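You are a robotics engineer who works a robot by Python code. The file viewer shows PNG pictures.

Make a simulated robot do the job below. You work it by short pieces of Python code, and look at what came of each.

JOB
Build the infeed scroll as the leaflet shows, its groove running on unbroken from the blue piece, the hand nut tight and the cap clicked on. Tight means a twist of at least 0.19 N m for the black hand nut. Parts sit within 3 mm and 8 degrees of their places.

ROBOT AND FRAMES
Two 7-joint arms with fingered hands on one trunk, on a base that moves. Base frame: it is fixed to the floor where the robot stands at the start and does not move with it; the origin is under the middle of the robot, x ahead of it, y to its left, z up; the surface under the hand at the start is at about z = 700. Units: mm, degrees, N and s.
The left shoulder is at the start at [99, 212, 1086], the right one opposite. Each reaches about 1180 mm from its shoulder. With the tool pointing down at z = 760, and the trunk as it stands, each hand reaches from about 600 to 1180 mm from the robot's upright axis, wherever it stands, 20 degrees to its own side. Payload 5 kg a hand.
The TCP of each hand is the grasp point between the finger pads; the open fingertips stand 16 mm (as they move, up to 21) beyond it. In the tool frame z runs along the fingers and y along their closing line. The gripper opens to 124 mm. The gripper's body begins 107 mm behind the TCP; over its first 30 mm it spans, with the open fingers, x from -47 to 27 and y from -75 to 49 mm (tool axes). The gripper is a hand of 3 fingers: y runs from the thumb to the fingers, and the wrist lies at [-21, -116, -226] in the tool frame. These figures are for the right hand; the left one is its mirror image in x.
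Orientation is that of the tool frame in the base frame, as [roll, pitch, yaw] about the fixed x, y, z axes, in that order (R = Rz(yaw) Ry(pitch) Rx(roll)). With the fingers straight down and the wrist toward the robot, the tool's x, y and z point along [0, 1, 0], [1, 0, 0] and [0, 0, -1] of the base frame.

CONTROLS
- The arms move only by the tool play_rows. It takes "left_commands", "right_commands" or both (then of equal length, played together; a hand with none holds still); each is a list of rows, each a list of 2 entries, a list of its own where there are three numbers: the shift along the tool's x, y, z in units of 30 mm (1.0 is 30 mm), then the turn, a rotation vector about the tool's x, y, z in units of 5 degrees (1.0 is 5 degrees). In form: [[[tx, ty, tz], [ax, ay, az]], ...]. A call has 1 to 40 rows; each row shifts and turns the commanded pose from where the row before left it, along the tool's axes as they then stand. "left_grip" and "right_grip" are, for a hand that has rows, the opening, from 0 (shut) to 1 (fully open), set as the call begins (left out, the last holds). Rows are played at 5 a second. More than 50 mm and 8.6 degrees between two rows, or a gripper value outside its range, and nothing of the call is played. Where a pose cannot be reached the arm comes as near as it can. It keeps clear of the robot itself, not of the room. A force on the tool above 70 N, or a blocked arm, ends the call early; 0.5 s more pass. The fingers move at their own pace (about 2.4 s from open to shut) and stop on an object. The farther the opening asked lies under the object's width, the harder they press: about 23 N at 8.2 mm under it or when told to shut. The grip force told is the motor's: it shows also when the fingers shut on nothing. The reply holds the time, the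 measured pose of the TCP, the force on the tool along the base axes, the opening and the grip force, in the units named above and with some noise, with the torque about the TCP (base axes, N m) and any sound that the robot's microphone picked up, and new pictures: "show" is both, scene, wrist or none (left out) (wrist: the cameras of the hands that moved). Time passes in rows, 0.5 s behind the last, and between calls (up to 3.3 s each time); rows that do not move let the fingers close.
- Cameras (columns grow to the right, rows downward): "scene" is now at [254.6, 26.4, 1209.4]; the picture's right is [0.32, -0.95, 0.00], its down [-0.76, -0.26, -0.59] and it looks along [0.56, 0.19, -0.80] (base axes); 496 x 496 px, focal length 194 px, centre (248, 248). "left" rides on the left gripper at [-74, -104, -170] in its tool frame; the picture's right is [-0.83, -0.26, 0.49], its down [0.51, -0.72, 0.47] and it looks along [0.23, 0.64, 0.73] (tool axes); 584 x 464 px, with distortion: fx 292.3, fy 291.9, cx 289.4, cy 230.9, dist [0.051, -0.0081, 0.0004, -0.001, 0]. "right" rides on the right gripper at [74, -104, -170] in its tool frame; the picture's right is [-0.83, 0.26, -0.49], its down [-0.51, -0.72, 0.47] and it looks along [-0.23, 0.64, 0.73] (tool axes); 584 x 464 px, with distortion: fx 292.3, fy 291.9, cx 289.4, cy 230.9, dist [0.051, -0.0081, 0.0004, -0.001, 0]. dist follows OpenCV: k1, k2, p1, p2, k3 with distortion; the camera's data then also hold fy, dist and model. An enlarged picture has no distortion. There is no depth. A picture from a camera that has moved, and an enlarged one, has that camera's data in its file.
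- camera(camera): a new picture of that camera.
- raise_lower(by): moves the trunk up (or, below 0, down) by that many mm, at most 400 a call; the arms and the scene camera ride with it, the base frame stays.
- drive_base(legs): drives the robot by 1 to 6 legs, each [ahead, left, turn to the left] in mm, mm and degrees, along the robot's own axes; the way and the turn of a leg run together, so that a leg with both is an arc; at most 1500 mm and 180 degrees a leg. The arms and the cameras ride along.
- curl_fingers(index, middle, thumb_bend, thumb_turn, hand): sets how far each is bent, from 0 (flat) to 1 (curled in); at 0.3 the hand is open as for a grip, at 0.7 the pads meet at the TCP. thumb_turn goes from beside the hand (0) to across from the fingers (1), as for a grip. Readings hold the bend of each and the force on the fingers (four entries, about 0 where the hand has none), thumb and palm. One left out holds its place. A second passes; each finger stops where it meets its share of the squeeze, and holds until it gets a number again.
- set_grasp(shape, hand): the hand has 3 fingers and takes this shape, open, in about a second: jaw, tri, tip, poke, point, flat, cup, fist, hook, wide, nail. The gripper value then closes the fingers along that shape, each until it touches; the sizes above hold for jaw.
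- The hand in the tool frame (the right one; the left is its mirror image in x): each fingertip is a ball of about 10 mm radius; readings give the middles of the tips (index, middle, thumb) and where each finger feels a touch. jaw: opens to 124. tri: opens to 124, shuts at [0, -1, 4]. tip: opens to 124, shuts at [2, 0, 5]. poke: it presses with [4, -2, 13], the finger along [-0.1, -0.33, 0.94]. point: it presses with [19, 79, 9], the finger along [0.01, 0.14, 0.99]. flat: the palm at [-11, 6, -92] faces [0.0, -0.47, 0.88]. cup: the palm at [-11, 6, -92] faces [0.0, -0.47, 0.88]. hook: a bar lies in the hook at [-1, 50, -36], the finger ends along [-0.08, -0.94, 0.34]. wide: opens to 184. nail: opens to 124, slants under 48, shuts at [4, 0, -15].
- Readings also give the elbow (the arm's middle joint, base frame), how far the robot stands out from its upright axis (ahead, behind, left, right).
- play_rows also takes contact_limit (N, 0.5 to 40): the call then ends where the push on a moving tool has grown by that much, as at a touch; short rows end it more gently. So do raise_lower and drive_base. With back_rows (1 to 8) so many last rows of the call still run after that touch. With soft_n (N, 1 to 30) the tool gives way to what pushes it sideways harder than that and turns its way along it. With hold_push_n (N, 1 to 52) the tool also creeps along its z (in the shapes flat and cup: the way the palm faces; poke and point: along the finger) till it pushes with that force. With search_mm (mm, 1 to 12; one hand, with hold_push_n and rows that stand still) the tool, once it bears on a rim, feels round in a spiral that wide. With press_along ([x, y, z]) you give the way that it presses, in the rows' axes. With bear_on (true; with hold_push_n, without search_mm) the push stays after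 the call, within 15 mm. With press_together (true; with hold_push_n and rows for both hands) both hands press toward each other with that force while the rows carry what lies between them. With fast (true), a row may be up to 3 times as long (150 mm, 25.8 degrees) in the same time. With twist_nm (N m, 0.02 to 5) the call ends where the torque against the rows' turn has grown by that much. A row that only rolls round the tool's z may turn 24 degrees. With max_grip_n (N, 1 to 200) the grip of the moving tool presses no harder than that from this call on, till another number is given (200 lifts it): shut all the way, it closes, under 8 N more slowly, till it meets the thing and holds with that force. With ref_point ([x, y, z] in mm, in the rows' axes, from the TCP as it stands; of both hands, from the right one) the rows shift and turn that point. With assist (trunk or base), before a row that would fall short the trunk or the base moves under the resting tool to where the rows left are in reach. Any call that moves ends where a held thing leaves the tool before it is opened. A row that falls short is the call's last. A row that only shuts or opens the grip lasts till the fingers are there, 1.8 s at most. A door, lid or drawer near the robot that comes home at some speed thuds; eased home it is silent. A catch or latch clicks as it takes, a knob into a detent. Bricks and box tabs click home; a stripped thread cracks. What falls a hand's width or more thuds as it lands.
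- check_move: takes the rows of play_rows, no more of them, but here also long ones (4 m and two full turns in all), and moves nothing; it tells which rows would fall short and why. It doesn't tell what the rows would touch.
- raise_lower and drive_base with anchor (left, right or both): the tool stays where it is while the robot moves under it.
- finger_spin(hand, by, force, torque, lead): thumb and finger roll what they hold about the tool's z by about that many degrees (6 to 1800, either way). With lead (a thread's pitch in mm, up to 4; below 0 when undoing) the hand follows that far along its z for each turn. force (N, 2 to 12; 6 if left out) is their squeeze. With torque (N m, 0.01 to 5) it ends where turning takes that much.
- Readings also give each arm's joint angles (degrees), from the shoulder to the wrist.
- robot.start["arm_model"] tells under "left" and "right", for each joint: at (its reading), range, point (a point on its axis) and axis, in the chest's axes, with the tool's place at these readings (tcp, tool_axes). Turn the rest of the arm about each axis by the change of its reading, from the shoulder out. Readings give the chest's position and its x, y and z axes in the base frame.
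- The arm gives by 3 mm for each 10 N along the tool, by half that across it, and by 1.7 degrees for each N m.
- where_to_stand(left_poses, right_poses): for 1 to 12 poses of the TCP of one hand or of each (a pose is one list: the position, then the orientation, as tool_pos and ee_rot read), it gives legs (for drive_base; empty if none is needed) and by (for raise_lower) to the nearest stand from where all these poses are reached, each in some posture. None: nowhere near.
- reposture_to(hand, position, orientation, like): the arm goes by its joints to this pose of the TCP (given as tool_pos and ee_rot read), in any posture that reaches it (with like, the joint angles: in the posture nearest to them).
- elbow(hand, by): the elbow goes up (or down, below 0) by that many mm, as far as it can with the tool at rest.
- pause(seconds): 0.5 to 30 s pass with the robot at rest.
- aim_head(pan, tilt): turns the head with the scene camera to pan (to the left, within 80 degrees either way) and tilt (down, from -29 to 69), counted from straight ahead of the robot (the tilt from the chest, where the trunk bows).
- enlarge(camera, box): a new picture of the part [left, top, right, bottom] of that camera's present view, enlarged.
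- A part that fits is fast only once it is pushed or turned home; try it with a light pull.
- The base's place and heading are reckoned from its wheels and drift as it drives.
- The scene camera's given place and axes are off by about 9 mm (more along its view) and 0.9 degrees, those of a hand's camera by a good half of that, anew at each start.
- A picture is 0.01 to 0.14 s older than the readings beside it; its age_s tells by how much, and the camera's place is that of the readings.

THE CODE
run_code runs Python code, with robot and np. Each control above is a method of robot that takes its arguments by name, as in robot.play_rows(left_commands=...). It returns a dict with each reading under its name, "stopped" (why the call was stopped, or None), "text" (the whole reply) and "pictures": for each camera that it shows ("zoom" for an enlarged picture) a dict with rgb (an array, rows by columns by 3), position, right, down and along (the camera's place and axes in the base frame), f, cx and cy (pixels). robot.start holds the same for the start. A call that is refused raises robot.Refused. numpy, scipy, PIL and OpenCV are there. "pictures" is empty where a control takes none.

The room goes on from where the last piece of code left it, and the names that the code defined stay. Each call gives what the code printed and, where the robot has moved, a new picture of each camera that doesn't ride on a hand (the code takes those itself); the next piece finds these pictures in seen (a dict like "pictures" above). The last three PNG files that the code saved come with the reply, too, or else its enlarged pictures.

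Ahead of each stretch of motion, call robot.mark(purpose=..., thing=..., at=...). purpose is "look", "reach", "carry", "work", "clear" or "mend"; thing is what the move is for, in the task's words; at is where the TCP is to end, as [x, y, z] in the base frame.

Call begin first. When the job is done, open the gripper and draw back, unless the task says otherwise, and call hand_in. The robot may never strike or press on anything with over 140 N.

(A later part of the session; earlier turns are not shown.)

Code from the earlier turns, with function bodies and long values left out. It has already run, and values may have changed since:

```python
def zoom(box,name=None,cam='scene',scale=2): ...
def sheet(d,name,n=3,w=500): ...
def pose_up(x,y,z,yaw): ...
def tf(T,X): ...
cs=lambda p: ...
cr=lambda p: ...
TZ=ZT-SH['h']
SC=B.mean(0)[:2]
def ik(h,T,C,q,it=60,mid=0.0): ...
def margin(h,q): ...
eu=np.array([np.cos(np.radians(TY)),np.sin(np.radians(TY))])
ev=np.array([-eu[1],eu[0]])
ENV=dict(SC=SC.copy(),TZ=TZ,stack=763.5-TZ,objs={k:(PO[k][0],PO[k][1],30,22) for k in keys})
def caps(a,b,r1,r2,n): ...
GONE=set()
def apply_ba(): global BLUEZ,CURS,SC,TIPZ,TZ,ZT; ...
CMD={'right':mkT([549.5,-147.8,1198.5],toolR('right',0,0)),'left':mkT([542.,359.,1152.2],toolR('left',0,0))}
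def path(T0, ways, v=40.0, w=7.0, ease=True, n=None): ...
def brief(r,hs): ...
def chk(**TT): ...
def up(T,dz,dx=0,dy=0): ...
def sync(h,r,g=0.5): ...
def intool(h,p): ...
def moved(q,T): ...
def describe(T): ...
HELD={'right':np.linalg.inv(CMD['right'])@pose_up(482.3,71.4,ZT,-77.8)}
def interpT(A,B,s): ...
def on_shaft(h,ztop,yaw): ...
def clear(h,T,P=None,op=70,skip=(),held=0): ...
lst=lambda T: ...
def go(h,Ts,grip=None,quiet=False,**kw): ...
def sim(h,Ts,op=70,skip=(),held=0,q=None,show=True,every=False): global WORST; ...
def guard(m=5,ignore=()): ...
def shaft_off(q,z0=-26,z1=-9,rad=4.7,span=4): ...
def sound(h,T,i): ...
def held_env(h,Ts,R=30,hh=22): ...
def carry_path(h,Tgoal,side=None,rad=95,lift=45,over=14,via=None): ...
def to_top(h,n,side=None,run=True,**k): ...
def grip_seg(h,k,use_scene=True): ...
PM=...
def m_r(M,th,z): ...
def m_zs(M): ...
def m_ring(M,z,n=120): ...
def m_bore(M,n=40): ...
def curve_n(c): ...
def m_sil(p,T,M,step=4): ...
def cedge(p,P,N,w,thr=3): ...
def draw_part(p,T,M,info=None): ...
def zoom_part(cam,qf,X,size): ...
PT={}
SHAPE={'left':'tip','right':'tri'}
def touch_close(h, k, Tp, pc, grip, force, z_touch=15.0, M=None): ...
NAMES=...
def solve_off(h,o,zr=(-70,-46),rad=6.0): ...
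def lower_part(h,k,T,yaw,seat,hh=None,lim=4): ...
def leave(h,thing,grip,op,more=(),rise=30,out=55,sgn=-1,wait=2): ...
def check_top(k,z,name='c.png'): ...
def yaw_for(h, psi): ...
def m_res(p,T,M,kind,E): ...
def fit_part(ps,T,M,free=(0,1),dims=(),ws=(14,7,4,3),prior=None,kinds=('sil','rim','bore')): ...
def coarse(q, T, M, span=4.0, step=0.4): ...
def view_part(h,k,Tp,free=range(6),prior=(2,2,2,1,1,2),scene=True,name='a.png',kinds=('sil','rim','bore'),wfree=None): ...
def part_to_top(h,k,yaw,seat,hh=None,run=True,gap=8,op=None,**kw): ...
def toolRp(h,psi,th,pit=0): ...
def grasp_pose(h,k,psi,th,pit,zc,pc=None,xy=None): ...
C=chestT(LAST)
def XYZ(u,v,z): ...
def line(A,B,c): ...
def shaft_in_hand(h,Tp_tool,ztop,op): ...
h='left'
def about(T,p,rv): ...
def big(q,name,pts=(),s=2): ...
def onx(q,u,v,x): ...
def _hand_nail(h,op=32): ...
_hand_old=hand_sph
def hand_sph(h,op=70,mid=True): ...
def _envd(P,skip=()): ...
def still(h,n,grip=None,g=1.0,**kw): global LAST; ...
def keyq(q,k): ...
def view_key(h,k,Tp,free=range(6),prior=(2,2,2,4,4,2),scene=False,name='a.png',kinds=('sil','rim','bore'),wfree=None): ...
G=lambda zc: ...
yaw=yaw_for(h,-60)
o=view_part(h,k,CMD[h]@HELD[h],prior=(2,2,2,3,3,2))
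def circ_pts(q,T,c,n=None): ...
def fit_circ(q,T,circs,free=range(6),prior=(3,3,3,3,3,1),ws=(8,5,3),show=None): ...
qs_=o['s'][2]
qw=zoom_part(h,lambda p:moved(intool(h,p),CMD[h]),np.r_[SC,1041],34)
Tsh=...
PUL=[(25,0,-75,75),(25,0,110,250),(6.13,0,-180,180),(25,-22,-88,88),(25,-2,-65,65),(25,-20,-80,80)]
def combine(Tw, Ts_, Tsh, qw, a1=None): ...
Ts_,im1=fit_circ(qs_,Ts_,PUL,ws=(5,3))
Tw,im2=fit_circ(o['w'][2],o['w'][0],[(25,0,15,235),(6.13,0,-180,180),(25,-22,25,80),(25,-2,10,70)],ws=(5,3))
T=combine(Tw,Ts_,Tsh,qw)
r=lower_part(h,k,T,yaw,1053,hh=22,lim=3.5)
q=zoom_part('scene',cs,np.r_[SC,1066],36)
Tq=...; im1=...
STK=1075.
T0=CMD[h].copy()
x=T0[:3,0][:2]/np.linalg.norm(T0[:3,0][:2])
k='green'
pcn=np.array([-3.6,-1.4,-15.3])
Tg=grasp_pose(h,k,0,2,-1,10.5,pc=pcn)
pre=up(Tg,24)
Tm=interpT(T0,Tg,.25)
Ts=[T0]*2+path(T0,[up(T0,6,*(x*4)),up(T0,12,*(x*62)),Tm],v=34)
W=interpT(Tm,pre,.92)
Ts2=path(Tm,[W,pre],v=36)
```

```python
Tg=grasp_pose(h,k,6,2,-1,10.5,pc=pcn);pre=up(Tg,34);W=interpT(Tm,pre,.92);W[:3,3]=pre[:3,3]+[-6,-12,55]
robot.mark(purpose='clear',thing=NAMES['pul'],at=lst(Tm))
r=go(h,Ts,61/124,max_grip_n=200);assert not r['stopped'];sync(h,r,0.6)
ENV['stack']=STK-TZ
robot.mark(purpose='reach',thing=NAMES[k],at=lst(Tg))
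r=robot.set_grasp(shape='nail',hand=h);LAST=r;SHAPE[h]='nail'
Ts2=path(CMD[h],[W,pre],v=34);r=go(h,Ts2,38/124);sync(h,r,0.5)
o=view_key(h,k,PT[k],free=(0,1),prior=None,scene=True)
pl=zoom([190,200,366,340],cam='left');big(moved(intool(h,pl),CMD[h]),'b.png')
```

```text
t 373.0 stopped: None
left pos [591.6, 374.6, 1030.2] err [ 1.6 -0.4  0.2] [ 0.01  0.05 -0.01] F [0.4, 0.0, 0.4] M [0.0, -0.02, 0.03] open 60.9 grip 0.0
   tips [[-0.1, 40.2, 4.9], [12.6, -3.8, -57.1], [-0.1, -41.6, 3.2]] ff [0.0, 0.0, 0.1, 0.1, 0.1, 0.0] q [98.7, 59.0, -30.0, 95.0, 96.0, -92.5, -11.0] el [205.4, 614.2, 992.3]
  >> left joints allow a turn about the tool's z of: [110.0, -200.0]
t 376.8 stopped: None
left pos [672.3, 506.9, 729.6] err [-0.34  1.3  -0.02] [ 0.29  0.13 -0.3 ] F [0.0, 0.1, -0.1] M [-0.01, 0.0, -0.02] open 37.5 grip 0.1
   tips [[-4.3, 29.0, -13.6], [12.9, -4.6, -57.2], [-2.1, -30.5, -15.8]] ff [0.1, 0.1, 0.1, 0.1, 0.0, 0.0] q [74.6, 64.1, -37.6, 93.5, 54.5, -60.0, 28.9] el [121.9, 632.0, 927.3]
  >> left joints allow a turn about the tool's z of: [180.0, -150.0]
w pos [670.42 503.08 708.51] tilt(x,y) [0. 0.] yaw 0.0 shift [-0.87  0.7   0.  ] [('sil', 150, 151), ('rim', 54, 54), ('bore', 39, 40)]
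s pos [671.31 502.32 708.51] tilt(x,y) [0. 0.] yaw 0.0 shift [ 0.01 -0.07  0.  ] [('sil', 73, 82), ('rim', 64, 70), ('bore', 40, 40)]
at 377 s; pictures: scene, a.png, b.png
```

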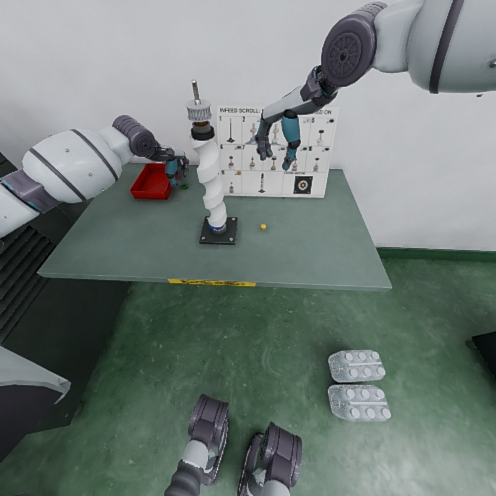

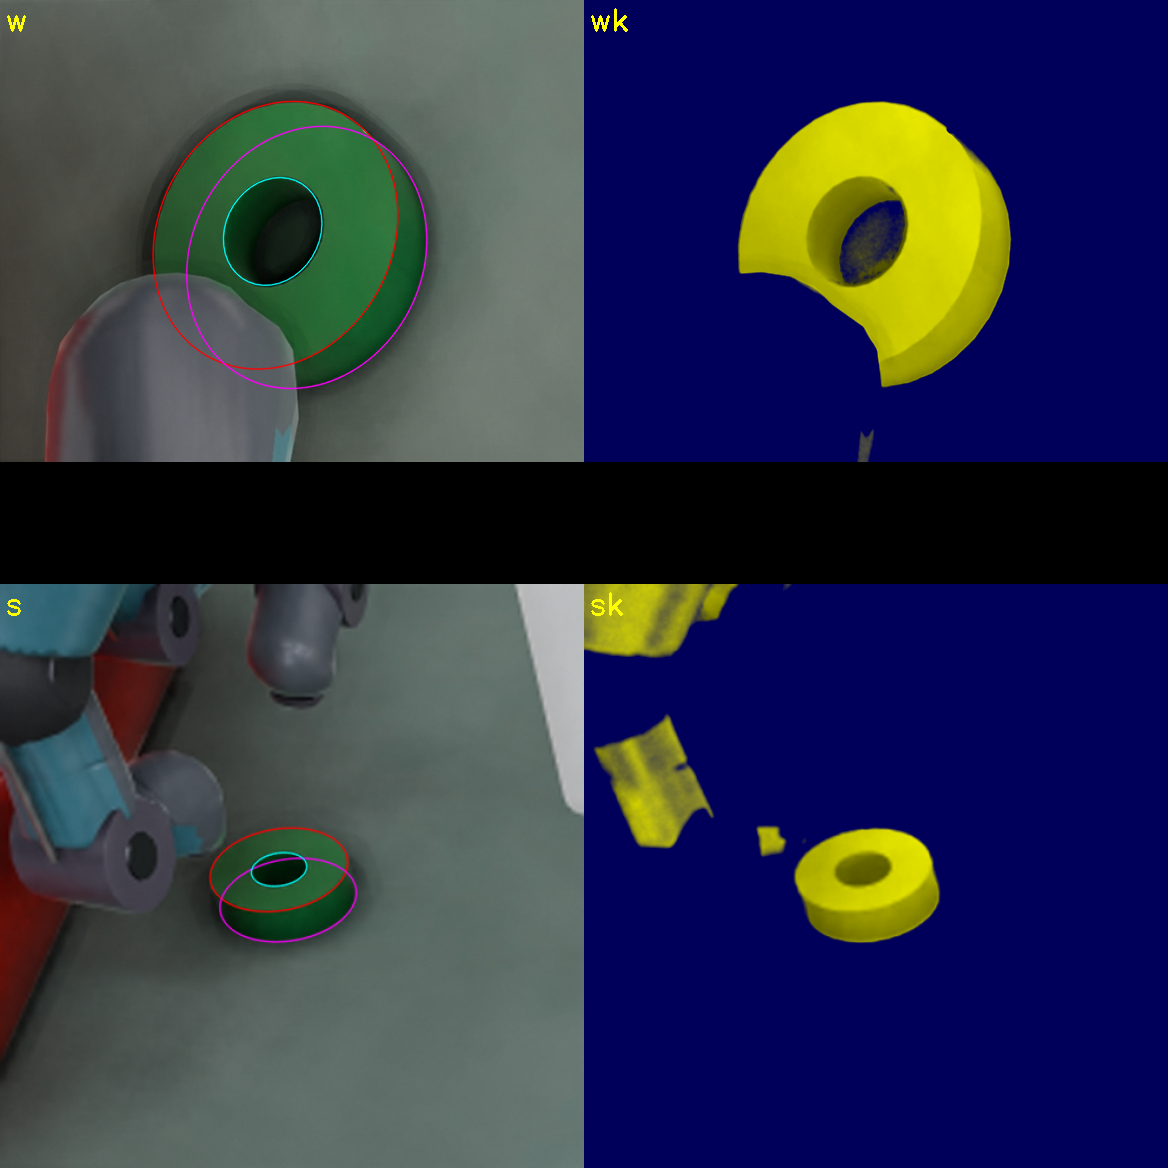

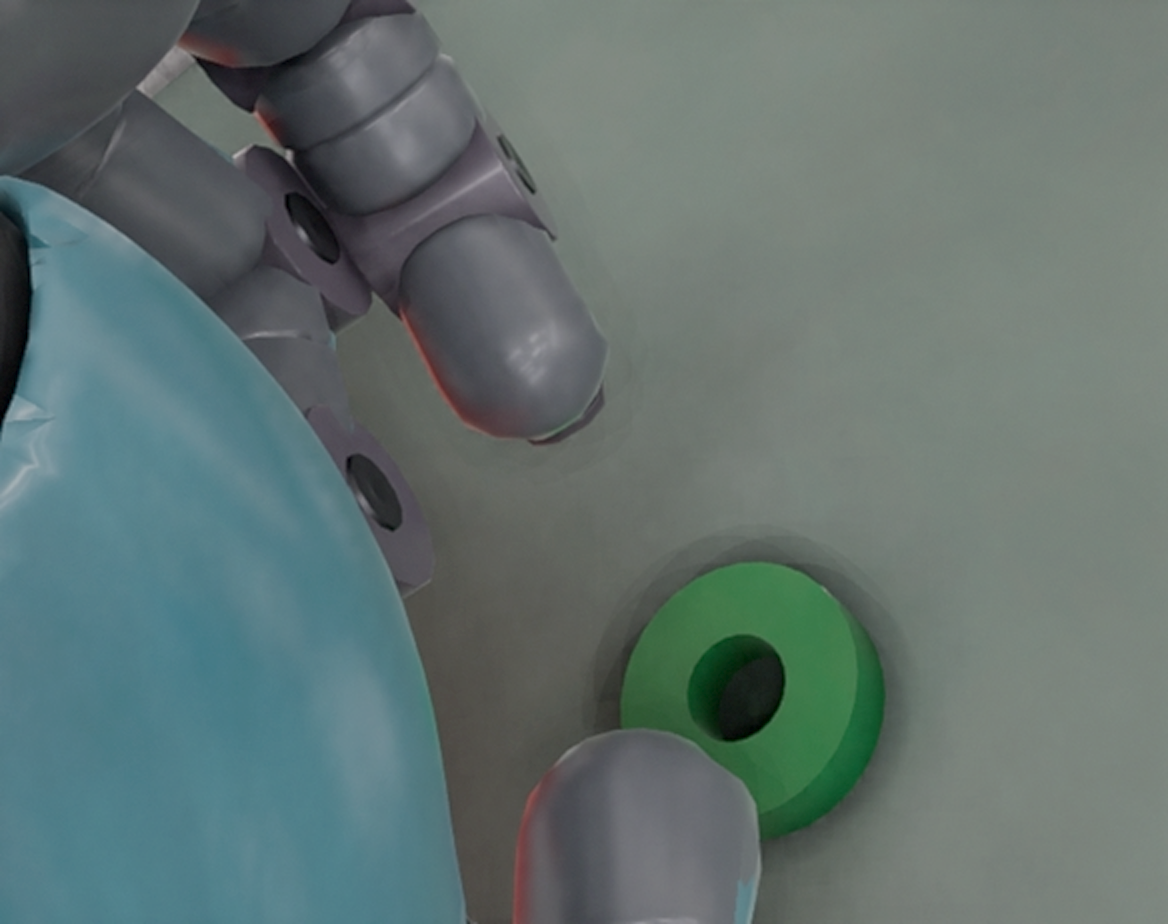

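```python
xy=o['w'][0][:2,3]*.8+o['s'][0][:2,3]*.2;pcn=np.array([-3.7,-1.1,-15.])
G=lambda zc:grasp_pose(h,k,6,2,-1,zc,pc=pcn,xy=xy)
r=go(h,[G(28),G(15),G(6)],contact_limit=2.5);print('touch at',tf(CMD[h],pcn)[2]-TZ)
o=view_key(h,k,pose_up(*xy,TZ+8,0),free=(0,1,2),prior=(3,3,1,1,1,1));Hx=np.linalg.inv(CMD[h])@o['w'][0];print(np.round(Hx[:,3],1))
assert abs(Hx[0,3]+3.7)<2 and abs(Hx[1,3]+1)<3
r=still(h,2,hold_push_n=3)
r=still(h,4,0,hold_push_n=3,max_grip_n=5);print(r.get('left_touch'))
o=view_key(h,k,o['w'][0],prior=(3,3,1.5,5,5,2));print(np.round(np.linalg.inv(CMD[h])@o['w'][0],2))
```

```text
t 379.1 stopped: stopped in row 3 (left hand): the force on the tool changed by as much as was asked; the commanded pose now lies on the row's line, as far along as the tool got
left pos [671.4, 506.9, 694.9] err [-0.22  0.67  3.49] [0.1  0.01 0.3 ] F [0.4, -0.4, 0.7] M [0.0, -0.01, 0.0] open 37.4 grip 0.2
   tips [[-4.3, 29.0, -13.6], [12.9, -4.6, -57.2], [-2.1, -30.5, -15.8]] ff [0.7, 0.0, 0.0, 0.0, 0.0, 0.1] q [72.3, 63.1, -37.9, 92.3, 52.5, -57.5, 29.6] el [121.5, 629.9, 912.5]
  >> left joints allow a turn about the tool's z of: [180.0, -150.0]
  >> stopped in row 3 (left hand): the force on the tool changed by as much as was asked; the commanded pose now lies on the row's line, as far along as the tool got
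touch at 9.488993092486226
w pos [670.16 502.44 706.93] tilt(x,y) [0. 0.] yaw 0.0 shift [-0.44 -0.49 -1.58] [('sil', 163, 168), ('rim', 69, 71), ('bore', 35, 37)]
[ -4.   -1.6 -11.9   1. ]
t 380.0 stopped: None
left pos [671.5, 507.2, 695.2] err [-0.12  0.97  0.3 ] [ 0.11 -0.09  0.3 ] F [-0.5, 0.5, 1.9] M [-0.04, -0.04, 0.03] open 38.0 grip 0.1
   tips [[-4.8, 28.8, -15.2], [12.9, -4.6, -57.2], [-2.1, -30.5, -15.8]] ff [2.0, 0.1, 0.0, 0.0, 0.0, 0.0] q [72.2, 63.1, -37.8, 92.4, 52.4, -57.4, 29.7] el [121.5, 629.9, 912.5]
  >> left joints allow a turn about the tool's z of: [180.0, -150.0]
t 382.1 stopped: None
left pos [670.3, 506.6, 694.3] err [-1.34  0.39 -0.03] [0.1  0.01 0.3 ] F [-0.5, -0.3, 3.5] M [-0.01, -0.04, 0.0] open 23.8 grip 4.8
   tips [[-4.8, 19.8, -15.0], [13.6, -3.5, -68.6], [-3.3, -22.5, -16.6]] ff [5.3, 0.0, 0.0, 0.0, 4.6, 0.0] q [72.2, 63.0, -37.8, 92.3, 52.4, -57.4, 29.7] el [117.3, 625.4, 912.5]
  >> left joints allow a turn about the tool's z of: [180.0, -150.0]
[[-6.3, 12.7, -11.2], None, [-1.8, -15.0, -13.0]]
w pos [668.9  502.69 706.58] tilt(x,y) [-0.29  0.52] yaw 0.0 shift [-1.26  0.25 -0.35] [('sil', 121, 124), ('rim', 44, 44), ('bore', 37, 39)]
[[ -0.1    0.99  -0.03  -3.64]
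 [  0.99   0.1    0.01  -2.87]
 [  0.02  -0.02  -1.   -13.07]
 [  0.     0.     0.     1.  ]]
at 382 s; pictures: scene, a.png
```

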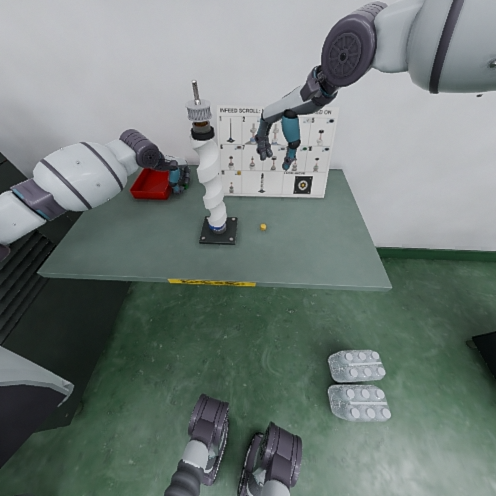

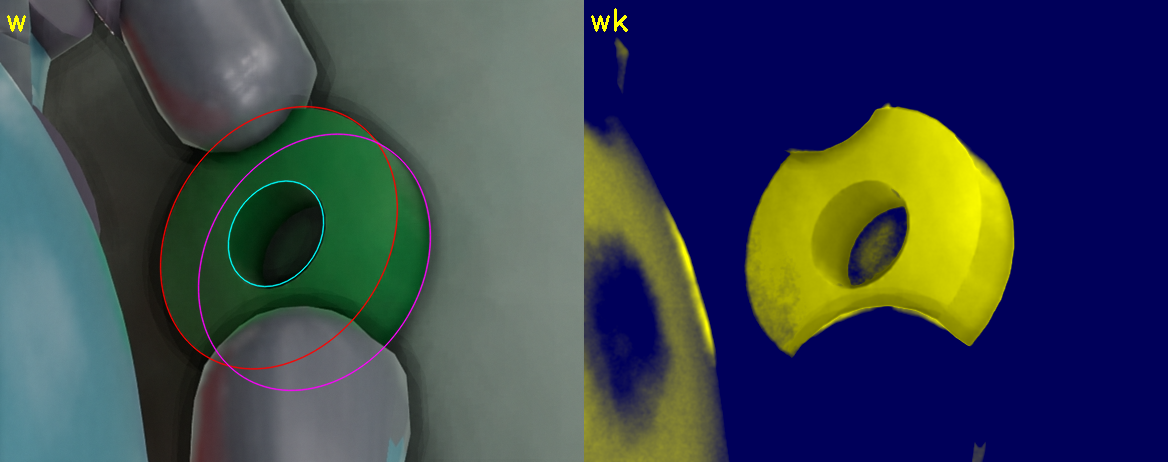

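```python
Tp=o['w'][0].copy();HELD[h]=np.linalg.inv(CMD[h])@Tp;GONE.add(k)
robot.mark(purpose='carry',thing=NAMES[k],at=lst(on_shaft(h,1083,yaw_for(h,-60))))
T0=CMD[h].copy();r=go(h,[up(T0,3),up(T0,9),up(T0,9),up(T0,9)]);sync(h,r,0.4)
print(r.get('left_touch'))
o=view_key(h,k,CMD[h]@HELD[h],prior=(2,2,2,8,8,2));H1=np.linalg.inv(CMD[h])@o['w'][0];print(np.round(H1,2))
q=zoom_part('scene',cs,o['w'][0][:3,3],45);big(q,'b.png')
```

```text
t 383.0 stopped: None
left pos [670.6, 505.9, 702.2] err [-1.05 -0.28 -0.24] [0.3  0.03 0.4 ] F [-0.9, -0.3, -0.2] M [-0.02, -0.02, 0.01] open 23.1 grip 5.0
   tips [[-4.8, 19.8, -15.0], [13.7, -4.2, -68.6], [-3.3, -22.5, -16.6]] ff [3.5, 0.1, 0.0, 0.0, 3.4, 0.0] q [72.5, 63.3, -37.6, 92.7, 52.7, -58.1, 29.7] el [120.2, 631.6, 916.3]
  >> left joints allow a turn about the tool's z of: [180.0, -150.0]
[[-5.4, 13.2, -13.3], None, [-3.7, -15.3, -12.8]]
w pos [668.54 502.59 714.65] tilt(x,y) [0.18 0.13] yaw 0.2 shift [ 0.04  0.05 -0.83] [('sil', 127, 128), ('rim', 42, 42), ('bore', 36, 39)]
[[ -0.1    0.99  -0.03  -3.57]
 [  0.99   0.11   0.02  -2.84]
 [  0.02  -0.03  -1.   -12.25]
 [  0.     0.     0.     1.  ]]
at 383 s; pictures: scene, a.png, b.png
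```

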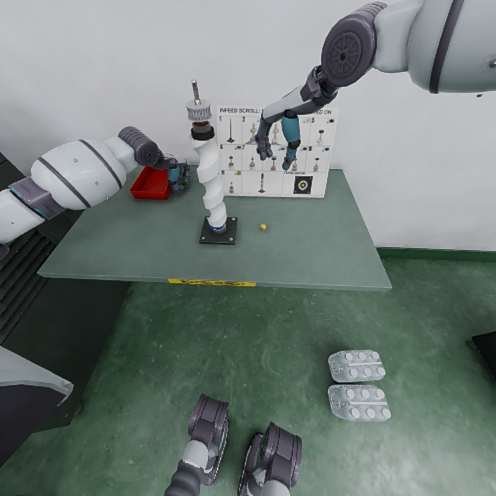

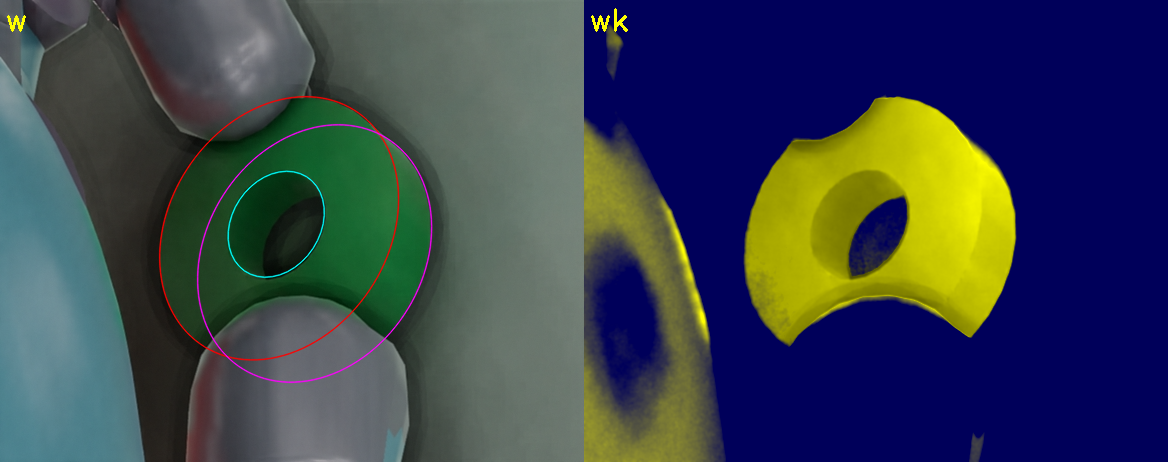

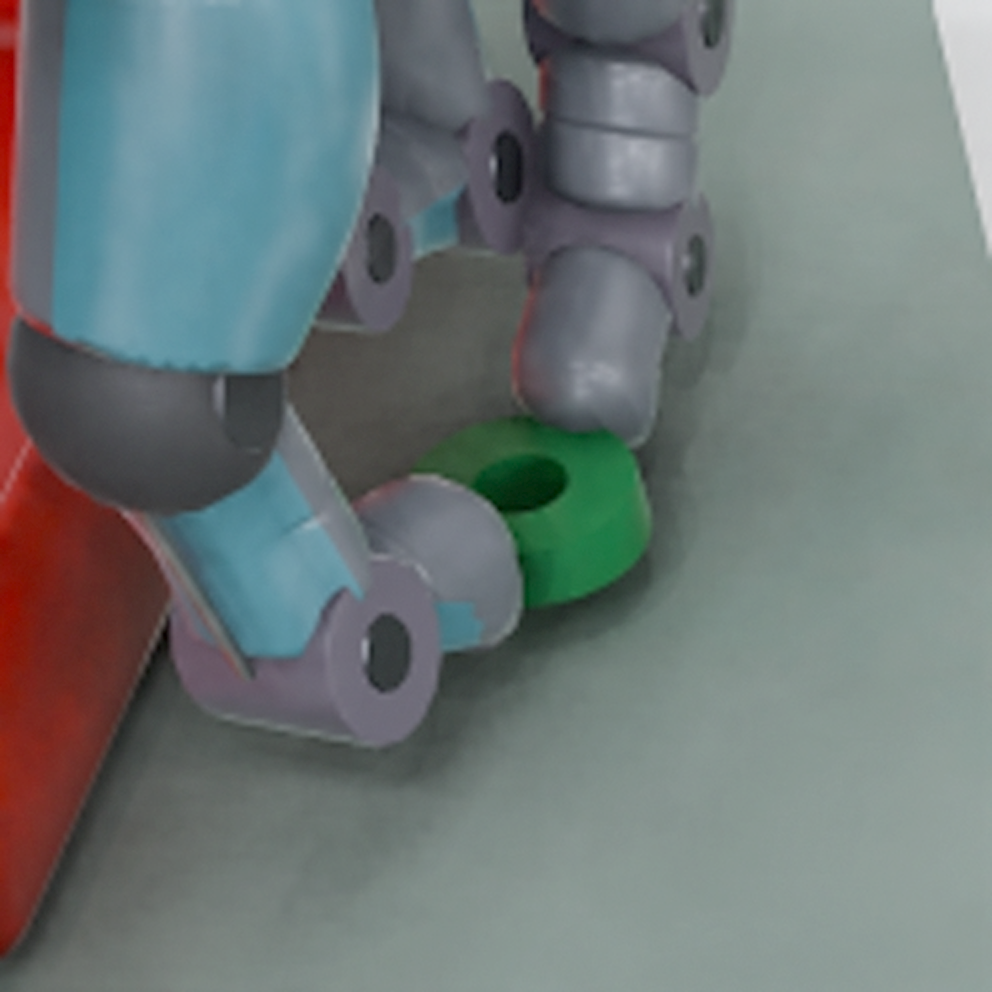

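```python
r=robot.pause(seconds=1.0);LAST=r;brief(r,[h]);print(r.get('left_touch'))
o=view_key(h,k,CMD[h]@H1,prior=(2,2,2,8,8,2));H2=np.linalg.inv(CMD[h])@o['w'][0];print(np.round(H2,2))
qr=zoom_part('right',cr,o['w'][0][:3,3],30);big(qr,'b.png')
```

```text
t 384.0 stopped: None
left pos [670.7, 506.0, 702.1] err [-0.53 -0.07 -0.24] [0.18 0.02 0.24] F [-0.2, 0.1, -0.6] M [0.02, 0.01, 0.01] open 23.1 grip 4.8
   tips [[-4.8, 19.8, -15.0], [13.7, -4.2, -68.6], [-3.3, -22.5, -16.6]] ff [3.5, 0.0, 0.1, 0.1, 3.4, 0.1] q [72.5, 63.3, -37.6, 92.7, 52.7, -58.1, 29.7] el [120.2, 631.6, 916.3]
[[-5.7, 13.0, -13.3], None, [-3.2, -14.9, -13.1]]
w pos [668.52 502.58 714.69] tilt(x,y) [0.04 0.12] yaw 0.2 shift [-0.02 -0.01  0.04] [('sil', 125, 127), ('rim', 42, 43), ('bore', 38, 40)]
[[ -0.1    0.99  -0.03  -3.58]
 [  0.99   0.11   0.02  -2.86]
 [  0.02  -0.03  -1.   -12.29]
 [  0.     0.     0.     1.  ]]
at 384 s; pictures: scene, a.png, b.png
```

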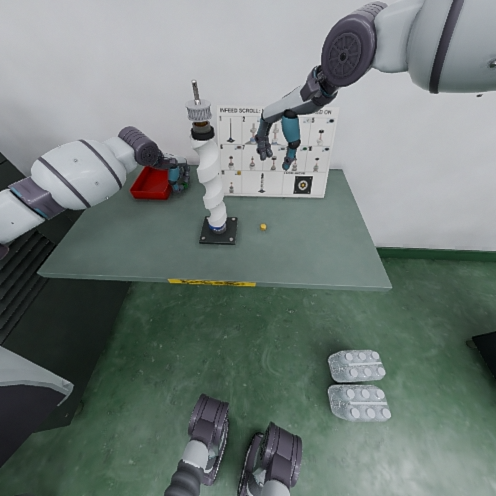

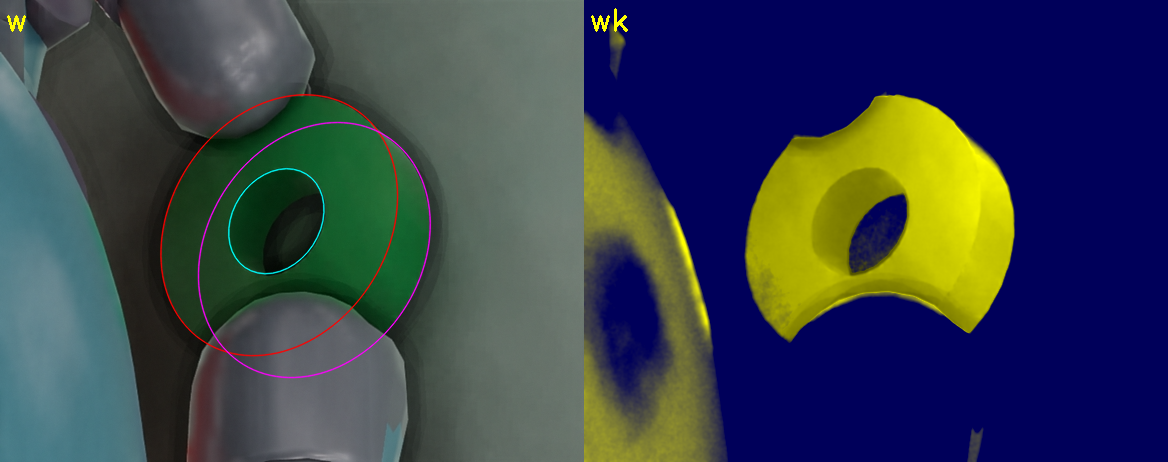

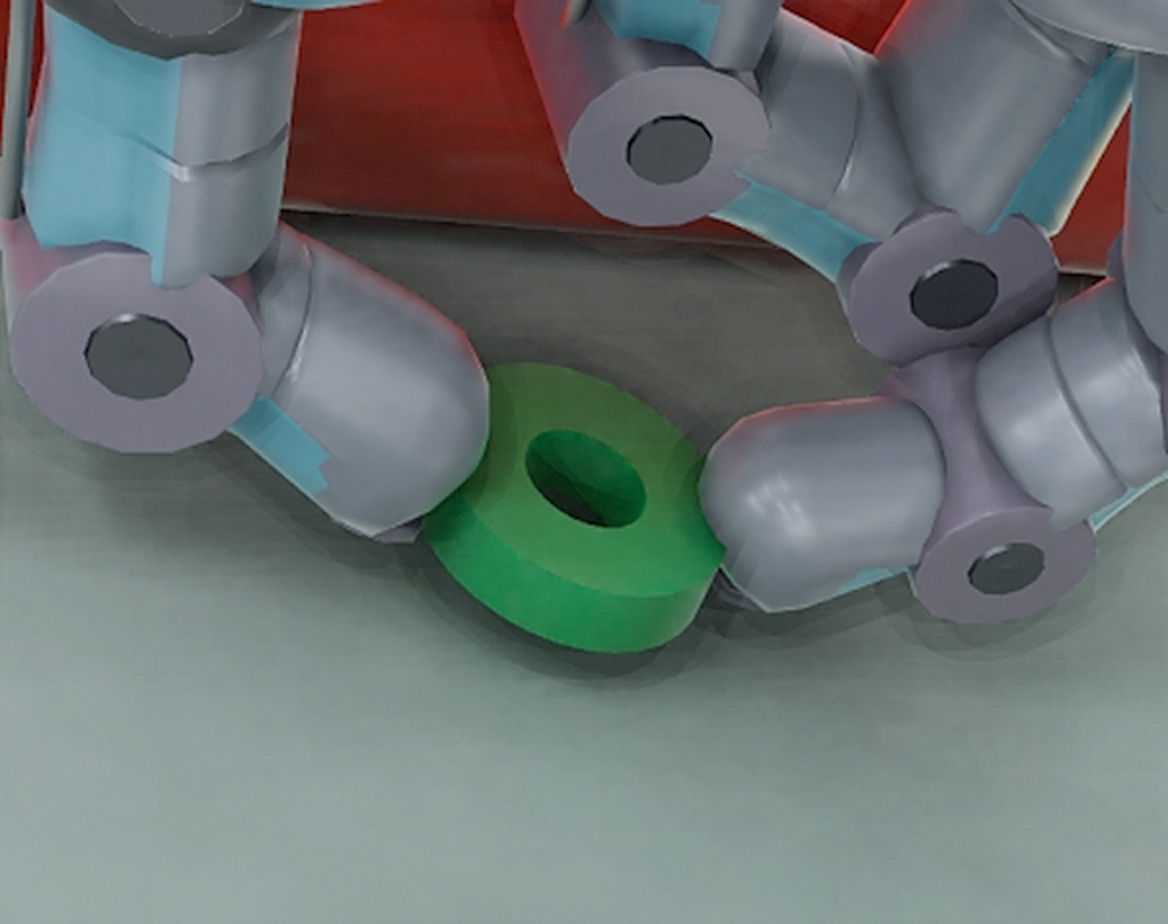

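```python
HELD[h]=H2.copy();yaw=yaw_for(h,-60)
Tg=on_shaft(h,TIPZ+7+8,yaw);T0=CMD[h].copy()
W1=up(T0,25,*(-ev*3));W2=interpT(T0,Tg,0.10);W2[:3,3]=T0[:3,3]+np.r_[-eu*15-ev*14,90]
d=T0[:2,3]-Tg[:2,3];d/=np.linalg.norm(d)
W3=interpT(T0,Tg,0.86);W3[:3,3]=Tg[:3,3]+np.r_[d*100,6];W4=interpT(T0,Tg,0.985);W4[:3,3]=Tg[:3,3]+np.r_[d*24,11]
Ts=[up(T0,6)]+path(up(T0,6),[W1,W2,W3,W4,Tg],v=33,w=7)
q=sim(h,Ts,op=23);guard(5);he=held_env(h,Ts,15,8);assert he[0][0]>=6
t=chk(left=Ts+[on_shaft(h,1083,yaw)]);assert t.startswith('every')
r=go(h,Ts);print(r.get('left_touch'));assert not r['stopped']
o=view_key(h,k,CMD[h]@HELD[h],prior=(2,2,2,3,3,2),scene=True)
qw=zoom_part(h,lambda p:moved(intool(h,p),CMD[h]),np.r_[SC,1075],38);big(qw,'b.png',[np.r_[SC,1075]])
```

```text
left 20 rows; margin 20 q [113  61 -40 110 106 -91  -8] [(12, ('shaft', 'tip'), 19), (13, ('tray', 'hand'), 0), (23, ('tray', 'tip'), 2), (31, ('table', 'hand'), 0), (42, ('stack', 'tip'), 19)]
held part: [(11, 'shaft', 19), (28, 'tray', 0), (42, 'stack', 19), (112, 'nut', 1)]
every row is in reach
left fingertips at the last pose, as now bent (base frame): [[506.0, 245.0, 1087.0], [511.0, 277.0, 1139.0], [487.0, 283.0, 1088.0]]
t 388.4 stopped: None
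left pos [499.9, 263.2, 1112.6] err [ 0.28 -0.11 -0.3 ] [0.03 0.05 0.13] F [0.0, 0.0, 0.1] M [0.02, -0.03, 0.01] open 22.0 grip 5.2
   tips [[-4.8, 19.8, -15.0], [13.7, -4.2, -68.6], [-3.3, -22.5, -16.6]] ff [3.8, 0.0, 0.1, 0.0, 3.9, 0.0] q [107.1, 55.3, -29.8, 109.4, 101.9, -97.9, -5.7] el [240.4, 595.1, 1021.0]
  >> left joints allow a turn about the tool's z of: [110.0, -130.0]
[[-5.4, 12.8, -12.2], None, [-3.1, -15.2, -12.8]]
w pos [ 495.75  263.92 1123.72] tilt(x,y) [ 1.53 -1.68] yaw -66.0 shift [ 0.44 -0.46 -1.52] [('sil', 119, 125), ('rim', 39, 41), ('bore', 15, 22)]
s pos [ 494.69  262.65 1126.27] tilt(x,y) [ 0.77 -0.99] yaw -66.0 shift [-0.62 -1.72  1.03] [('sil', 91, 99), ('rim', 27, 28), ('bore', 39, 39)]
at 388 s; pictures: scene, a.png, b.png
```

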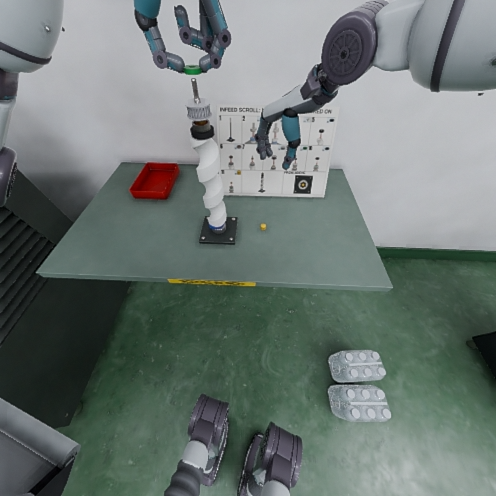

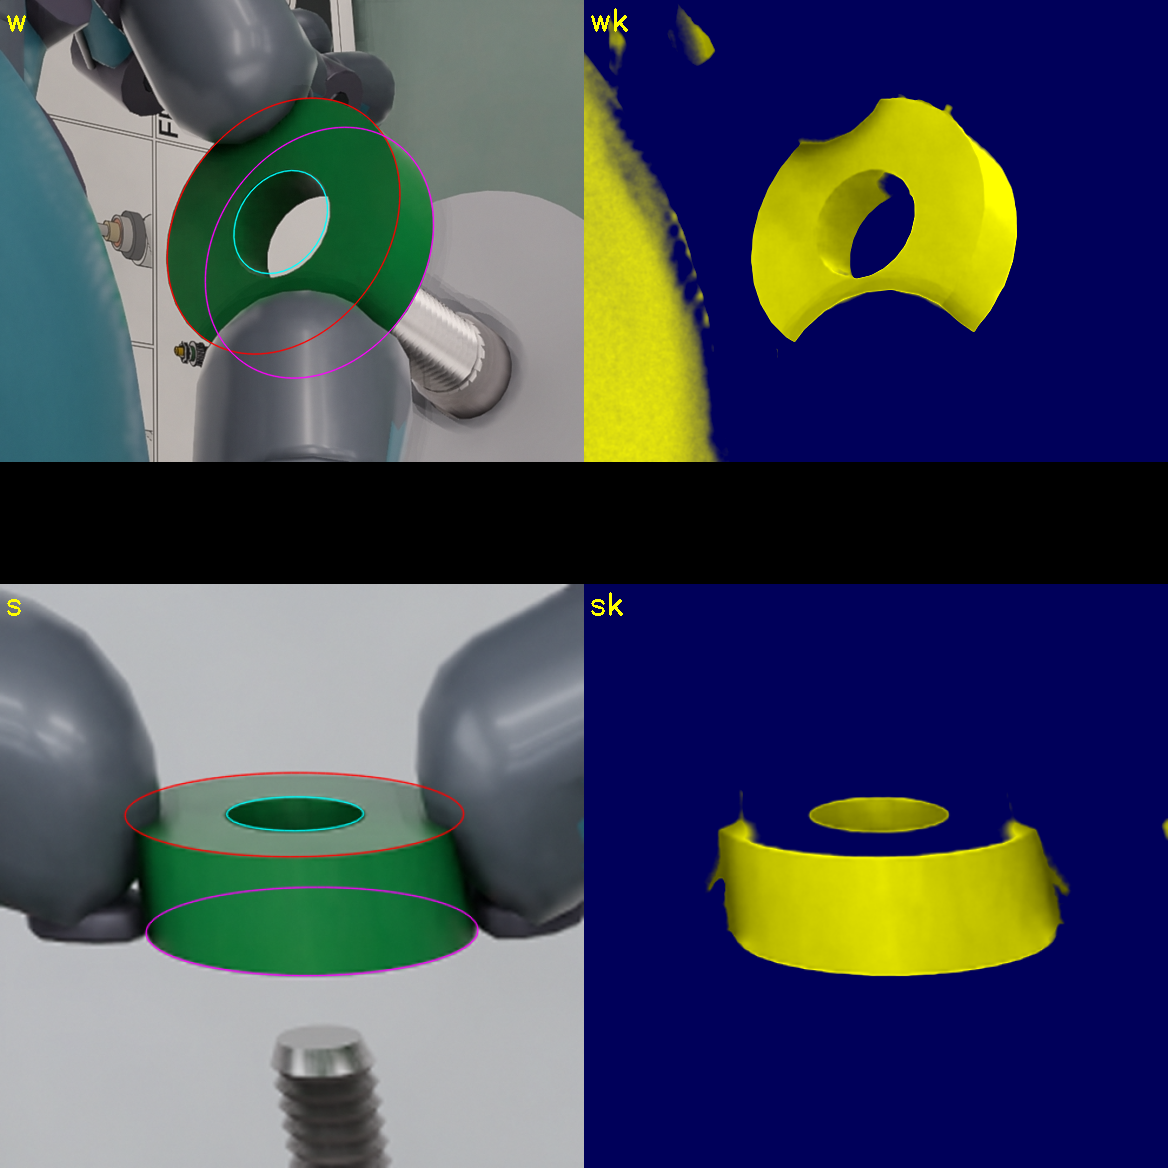

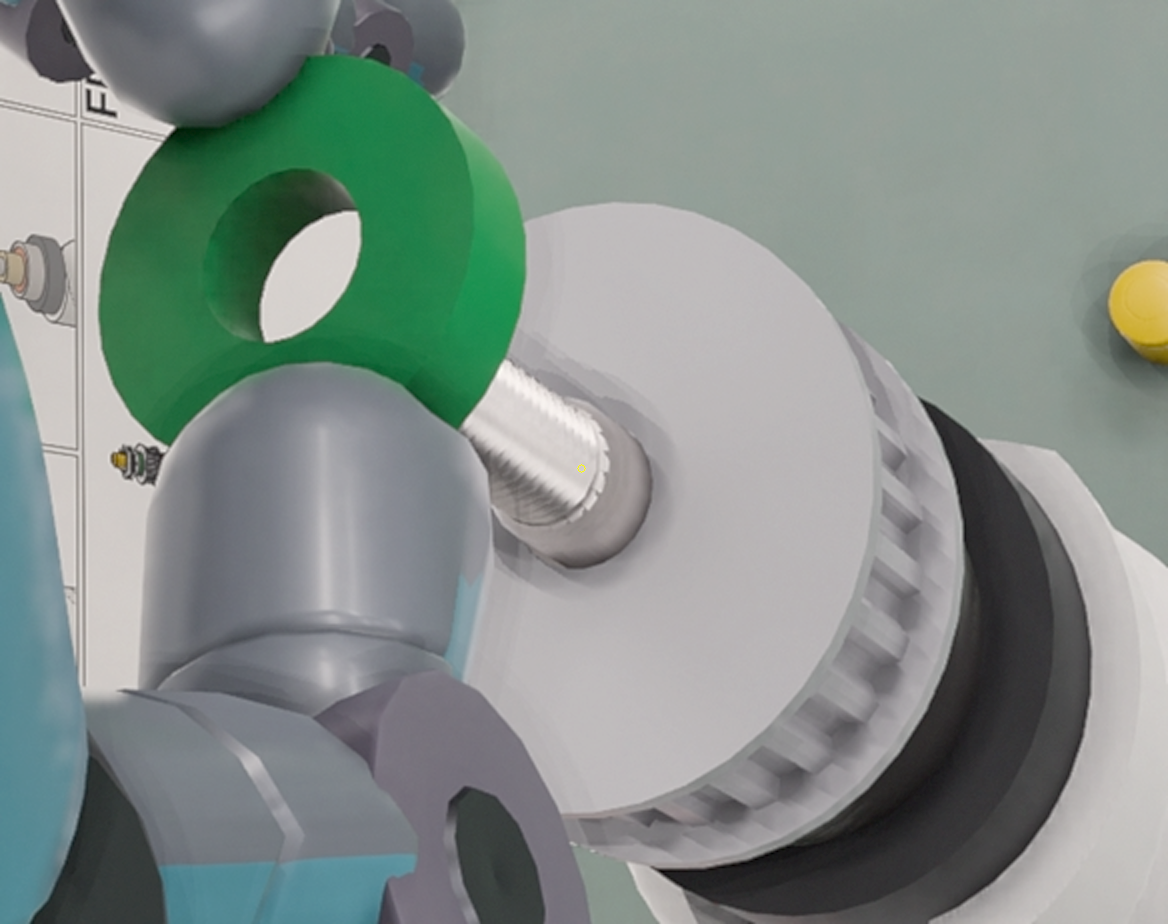

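```python
Tsh,im2=fit_circ(qw,pose_up(SC[0]-.5,SC[1]+1.2,1075,0),[(25,0,-20,170),(6.13,0,-40,90)],free=(0,1,2),ws=(12,7,4))
T=combine(o['w'][0],o['s'][0],Tsh,qw);sheet({'w':im2},'a.png',1,700)
```

```text
pos [ 496.2   265.48 1072.1 ] tilt(x,y) [0. 0.] yaw 0.0 [(33, 38, 0.01), (28, 32, -0.01)]
wrist alone [-0.45 -1.56] scene alone [-0.57 -1.81] a1 0.10 lateral s -1.25 w -1.60 -> [-0.3  -1.64]
used pos [ 495.01  262.73 1126.21] tilt(x,y) [ 1.15 -1.34] yaw -66.0
at 388 s; pictures: a.png
```

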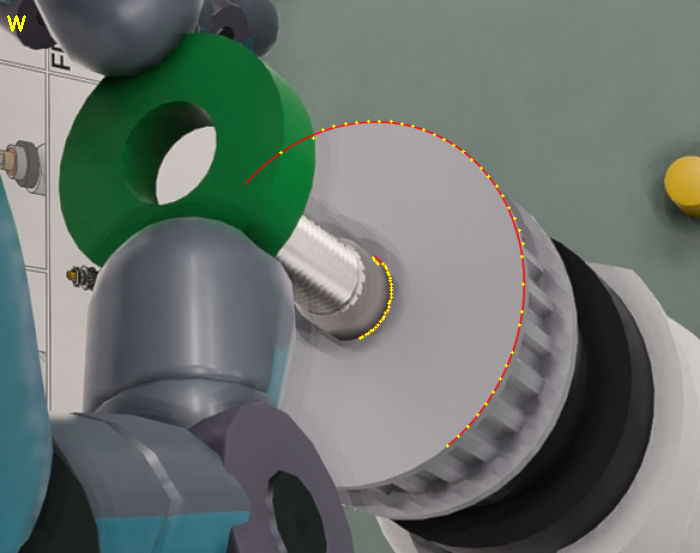

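```python
HELD[h]=np.linalg.inv(CMD[h])@T
zs=[TIPZ+4,TIPZ+1,TIPZ-20,1075+3,1075-4]
r=go(h,[on_shaft(h,z+8,yaw) for z in zs],contact_limit=2.5)
print('bottom at',(CMD[h]@HELD[h])[2,3]-8,r.get('left_touch'))
q=zoom_part('scene',cs,np.r_[SC,1086],42);big(q,'a.png')
Tq,im1=fit_circ(q,pose_up(SC[0],SC[1],1083,0),[(15,0,-60,60),(15,-8,-60,60),(6.1,0,-75,75)],prior=(.5,.5,3,3,3,1),ws=(10,5,3));sheet({'s':im1},'b.png',1,700)
```

```text
t 391.2 stopped: stopped in row 5 (left hand): the force on the tool changed by as much as was asked; the commanded pose now lies on the row's line, as far along as the tool got
left pos [501.1, 265.4, 1070.1] err [0.91 0.76 4.32] [-0.15  0.22  0.08] F [-0.5, 0.1, 1.4] M [0.01, -0.03, -0.02] open 21.9 grip 4.9
   tips [[-4.8, 19.8, -15.0], [13.7, -4.2, -68.6], [-3.3, -22.5, -16.6]] ff [4.8, 0.1, 0.1, 0.1, 4.6, 0.1] q [99.9, 58.1, -27.8, 112.7, 100.9, -92.2, -8.2] el [212.9, 607.4, 994.7]
  >> left joints allow a turn about the tool's z of: [140.0, -150.0]
  >> stopped in row 5 (left hand): the force on the tool changed by as much as was asked; the commanded pose now lies on the row's line, as far along as the tool got
bottom at 1075.3235904761952 [[-5.2, 12.1, -12.2], None, [-1.8, -14.9, -13.6]]
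pos [ 495.51  264.78 1082.76] tilt(x,y) [0.16 0.41] yaw -0.0 [(30, 30, -0.04), (30, 30, 0.08), (35, 37, -0.01)]
at 391 s; pictures: scene, a.png, b.png
```

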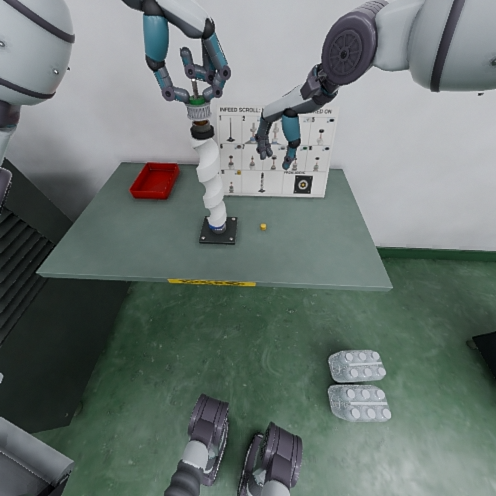

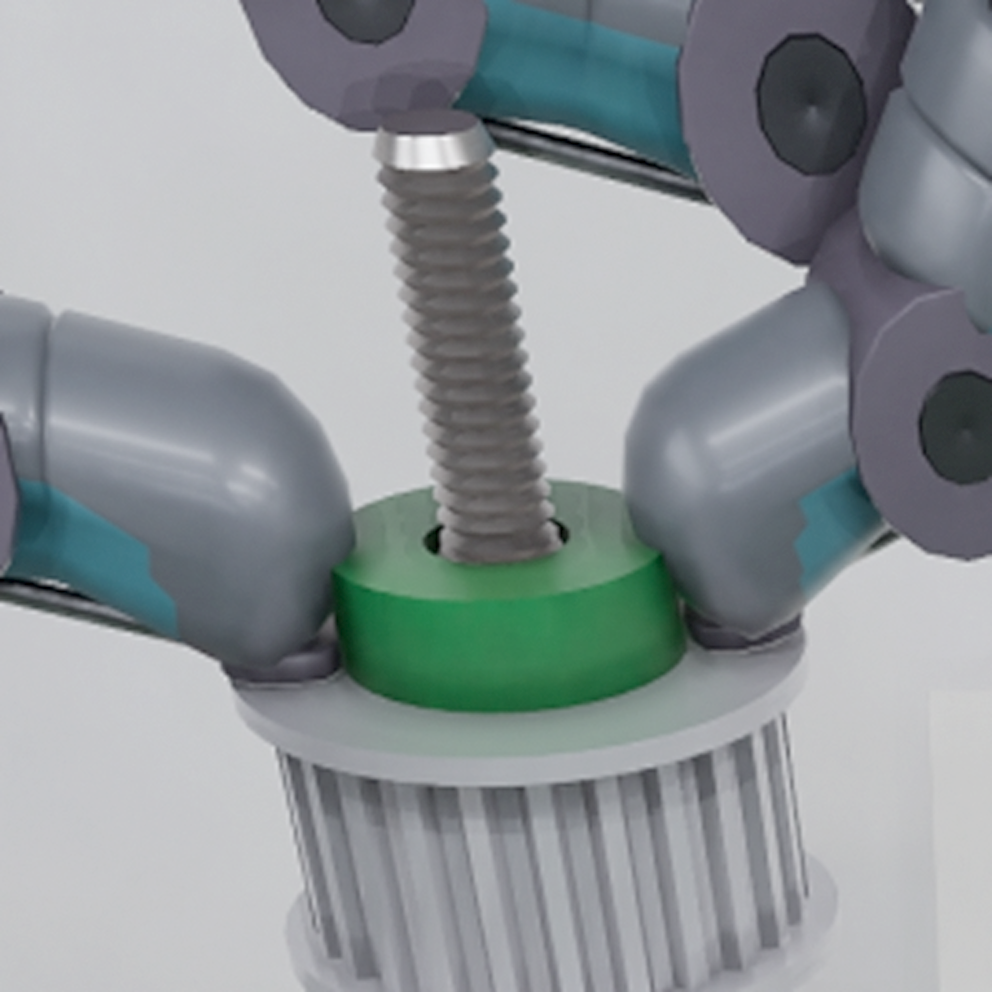

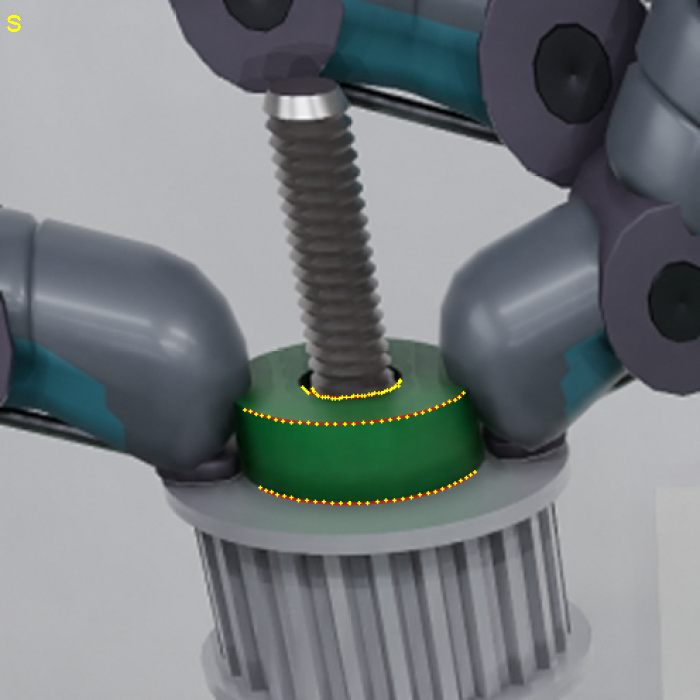

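```python
STK=1082.8;ENV['stack']=1075-TZ
def _hand_tip2(h,op=70):
    y=op/2+9.5;e=np.clip((68-op)/26,0,1);a=5+7*e;b=5+13*e
    def cylx(x0,x1,yy,z,r):
        t=np.linspace(0,2*np.pi,10,endpoint=False)
        return np.vstack([np.c_[np.full(10,x),yy+(r-2)*np.cos(t),z+(r-2)*np.sin(t),np.full(10,2)] for x in (x0+1.5,(x0+x1)/2,x1-1.5)])
    S=[caps([0.5,y,5],[3,y+a,-11],9.7,9.7,3),cylx(-8,14,y+a,-11,10),caps([3,y+a,-11],[6,y+b,-42],9.5,10,3),cylx(-6,18,y+b,-42,10.5),caps([6,y+b,-42],[12,32,-90],11,14,3),
       caps([0,-y-1,4],[0,-y-a-2,-20],11.5,11,3),cylx(-13,13,-y-a-2,-20,12),caps([0,-y-a-2,-20],[3,-52,-55],12,17,3),caps([3,-52,-55],[3,-45,-100],19,22,3),
       caps([-20,32,-90],[-16,35,-38],14,10,4),cylx(-27,-5,35,-38,10.5),caps([-16,35,-38],[-15,4,-35],9.5,9.5,4),cylx(-26,-4.5,4,-35,10),caps([-15,4,-35],[-12,-4,-68],9.7,9.7,4),
       caps([3,20,-105],[0,-60,-150],24,28,5),caps([-22,20,-105],[-22,-60,-150],22,28,5),
       caps([-21,-70,-165],[-21,-116,-226],42,52,3),caps([74,-104,-170],[20,-95,-185],25,20,3)]
    S=np.vstack(S)
    if h=='left': S[:,0]*=-1
    return S
def hand_sph(h,op=70,mid=True):
    if SHAPE[h]=='tri': return _hand_old(h,op)
    return _hand_nail(h,op) if SHAPE[h]=='nail' and op<46 else _hand_tip2(h,op)
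k='nut';print(describe(PT[k]));SHAPE[h]='tip';pc=np.array([-0.8,-0.9,4.2])
for psi in (-33,-38,-45,-55,-63):
  for th,pit in ((0,-1),(-3,-1.5)):
    T=grasp_pose('left',k,psi,th,pit,12,pc=pc)
    q,e,P=ik('left',T,C,np.array([90,50,-40,60,85,-60,-20.]),60,0.025)
    print(th,psi,np.round(q).astype(int),round(margin('left',q).min()),round(e,2),clear('left',T,P,42,('nut',)+tuple(GONE)))
SHAPE[h]='nail'
```

```text
pos [810.3  458.2  716.51] tilt(x,y) [ 0. -0.] yaw -3.0
0 -33 [ 95  44 -45  56  80 -63 -35] 52 0.0 [(-2, 'wall', 'hand'), (14, 'leaf', 'hand'), (34, 'table', 'hand')]
-3 -33 [ 94  45 -45  60  78 -61 -34] 54 0.0 [(1, 'wall', 'hand'), (13, 'leaf', 'hand'), (34, 'table', 'hand')]
0 -38 [ 96  43 -44  53  83 -65 -42] 50 0.0 [(-2, 'wall', 'hand'), (12, 'leaf', 'hand'), (34, 'table', 'hand')]
-3 -38 [ 95  44 -44  57  81 -63 -41] 52 0.0 [(3, 'wall', 'hand'), (11, 'leaf', 'hand'), (34, 'table', 'hand')]
0 -45 [ 98  41 -44  48  86 -69 -52] 46 0.0 [(-1, 'wall', 'hand'), (10, 'leaf', 'hand'), (34, 'table', 'hand')]
-3 -45 [ 96  43 -44  52  85 -67 -51] 48 0.0 [(4, 'wall', 'hand'), (10, 'leaf', 'hand'), (34, 'table', 'hand')]
0 -55 [101  38 -44  40  89 -75 -66] 38 0.0 [(0, 'wall', 'hand'), (9, 'leaf', 'hand'), (34, 'table', 'hand')]
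-3 -55 [ 99  40 -43  45  88 -73 -65] 42 0.0 [(6, 'wall', 'hand'), (9, 'leaf', 'hand'), (34, 'table', 'hand')]
0 -63 [105  34 -44  31  90 -81 -77] 29 0.0 [(-3, 'wall', 'wrist'), (9, 'leaf', 'hand'), (34, 'table', 'hand')]
-3 -63 [102  37 -44  37  90 -78 -76] 35 0.0 [(8, 'wall', 'hand'), (9, 'leaf', 'hand'), (34, 'table', 'hand')]
at 391 s; pictures: none, as the robot has not moved
```

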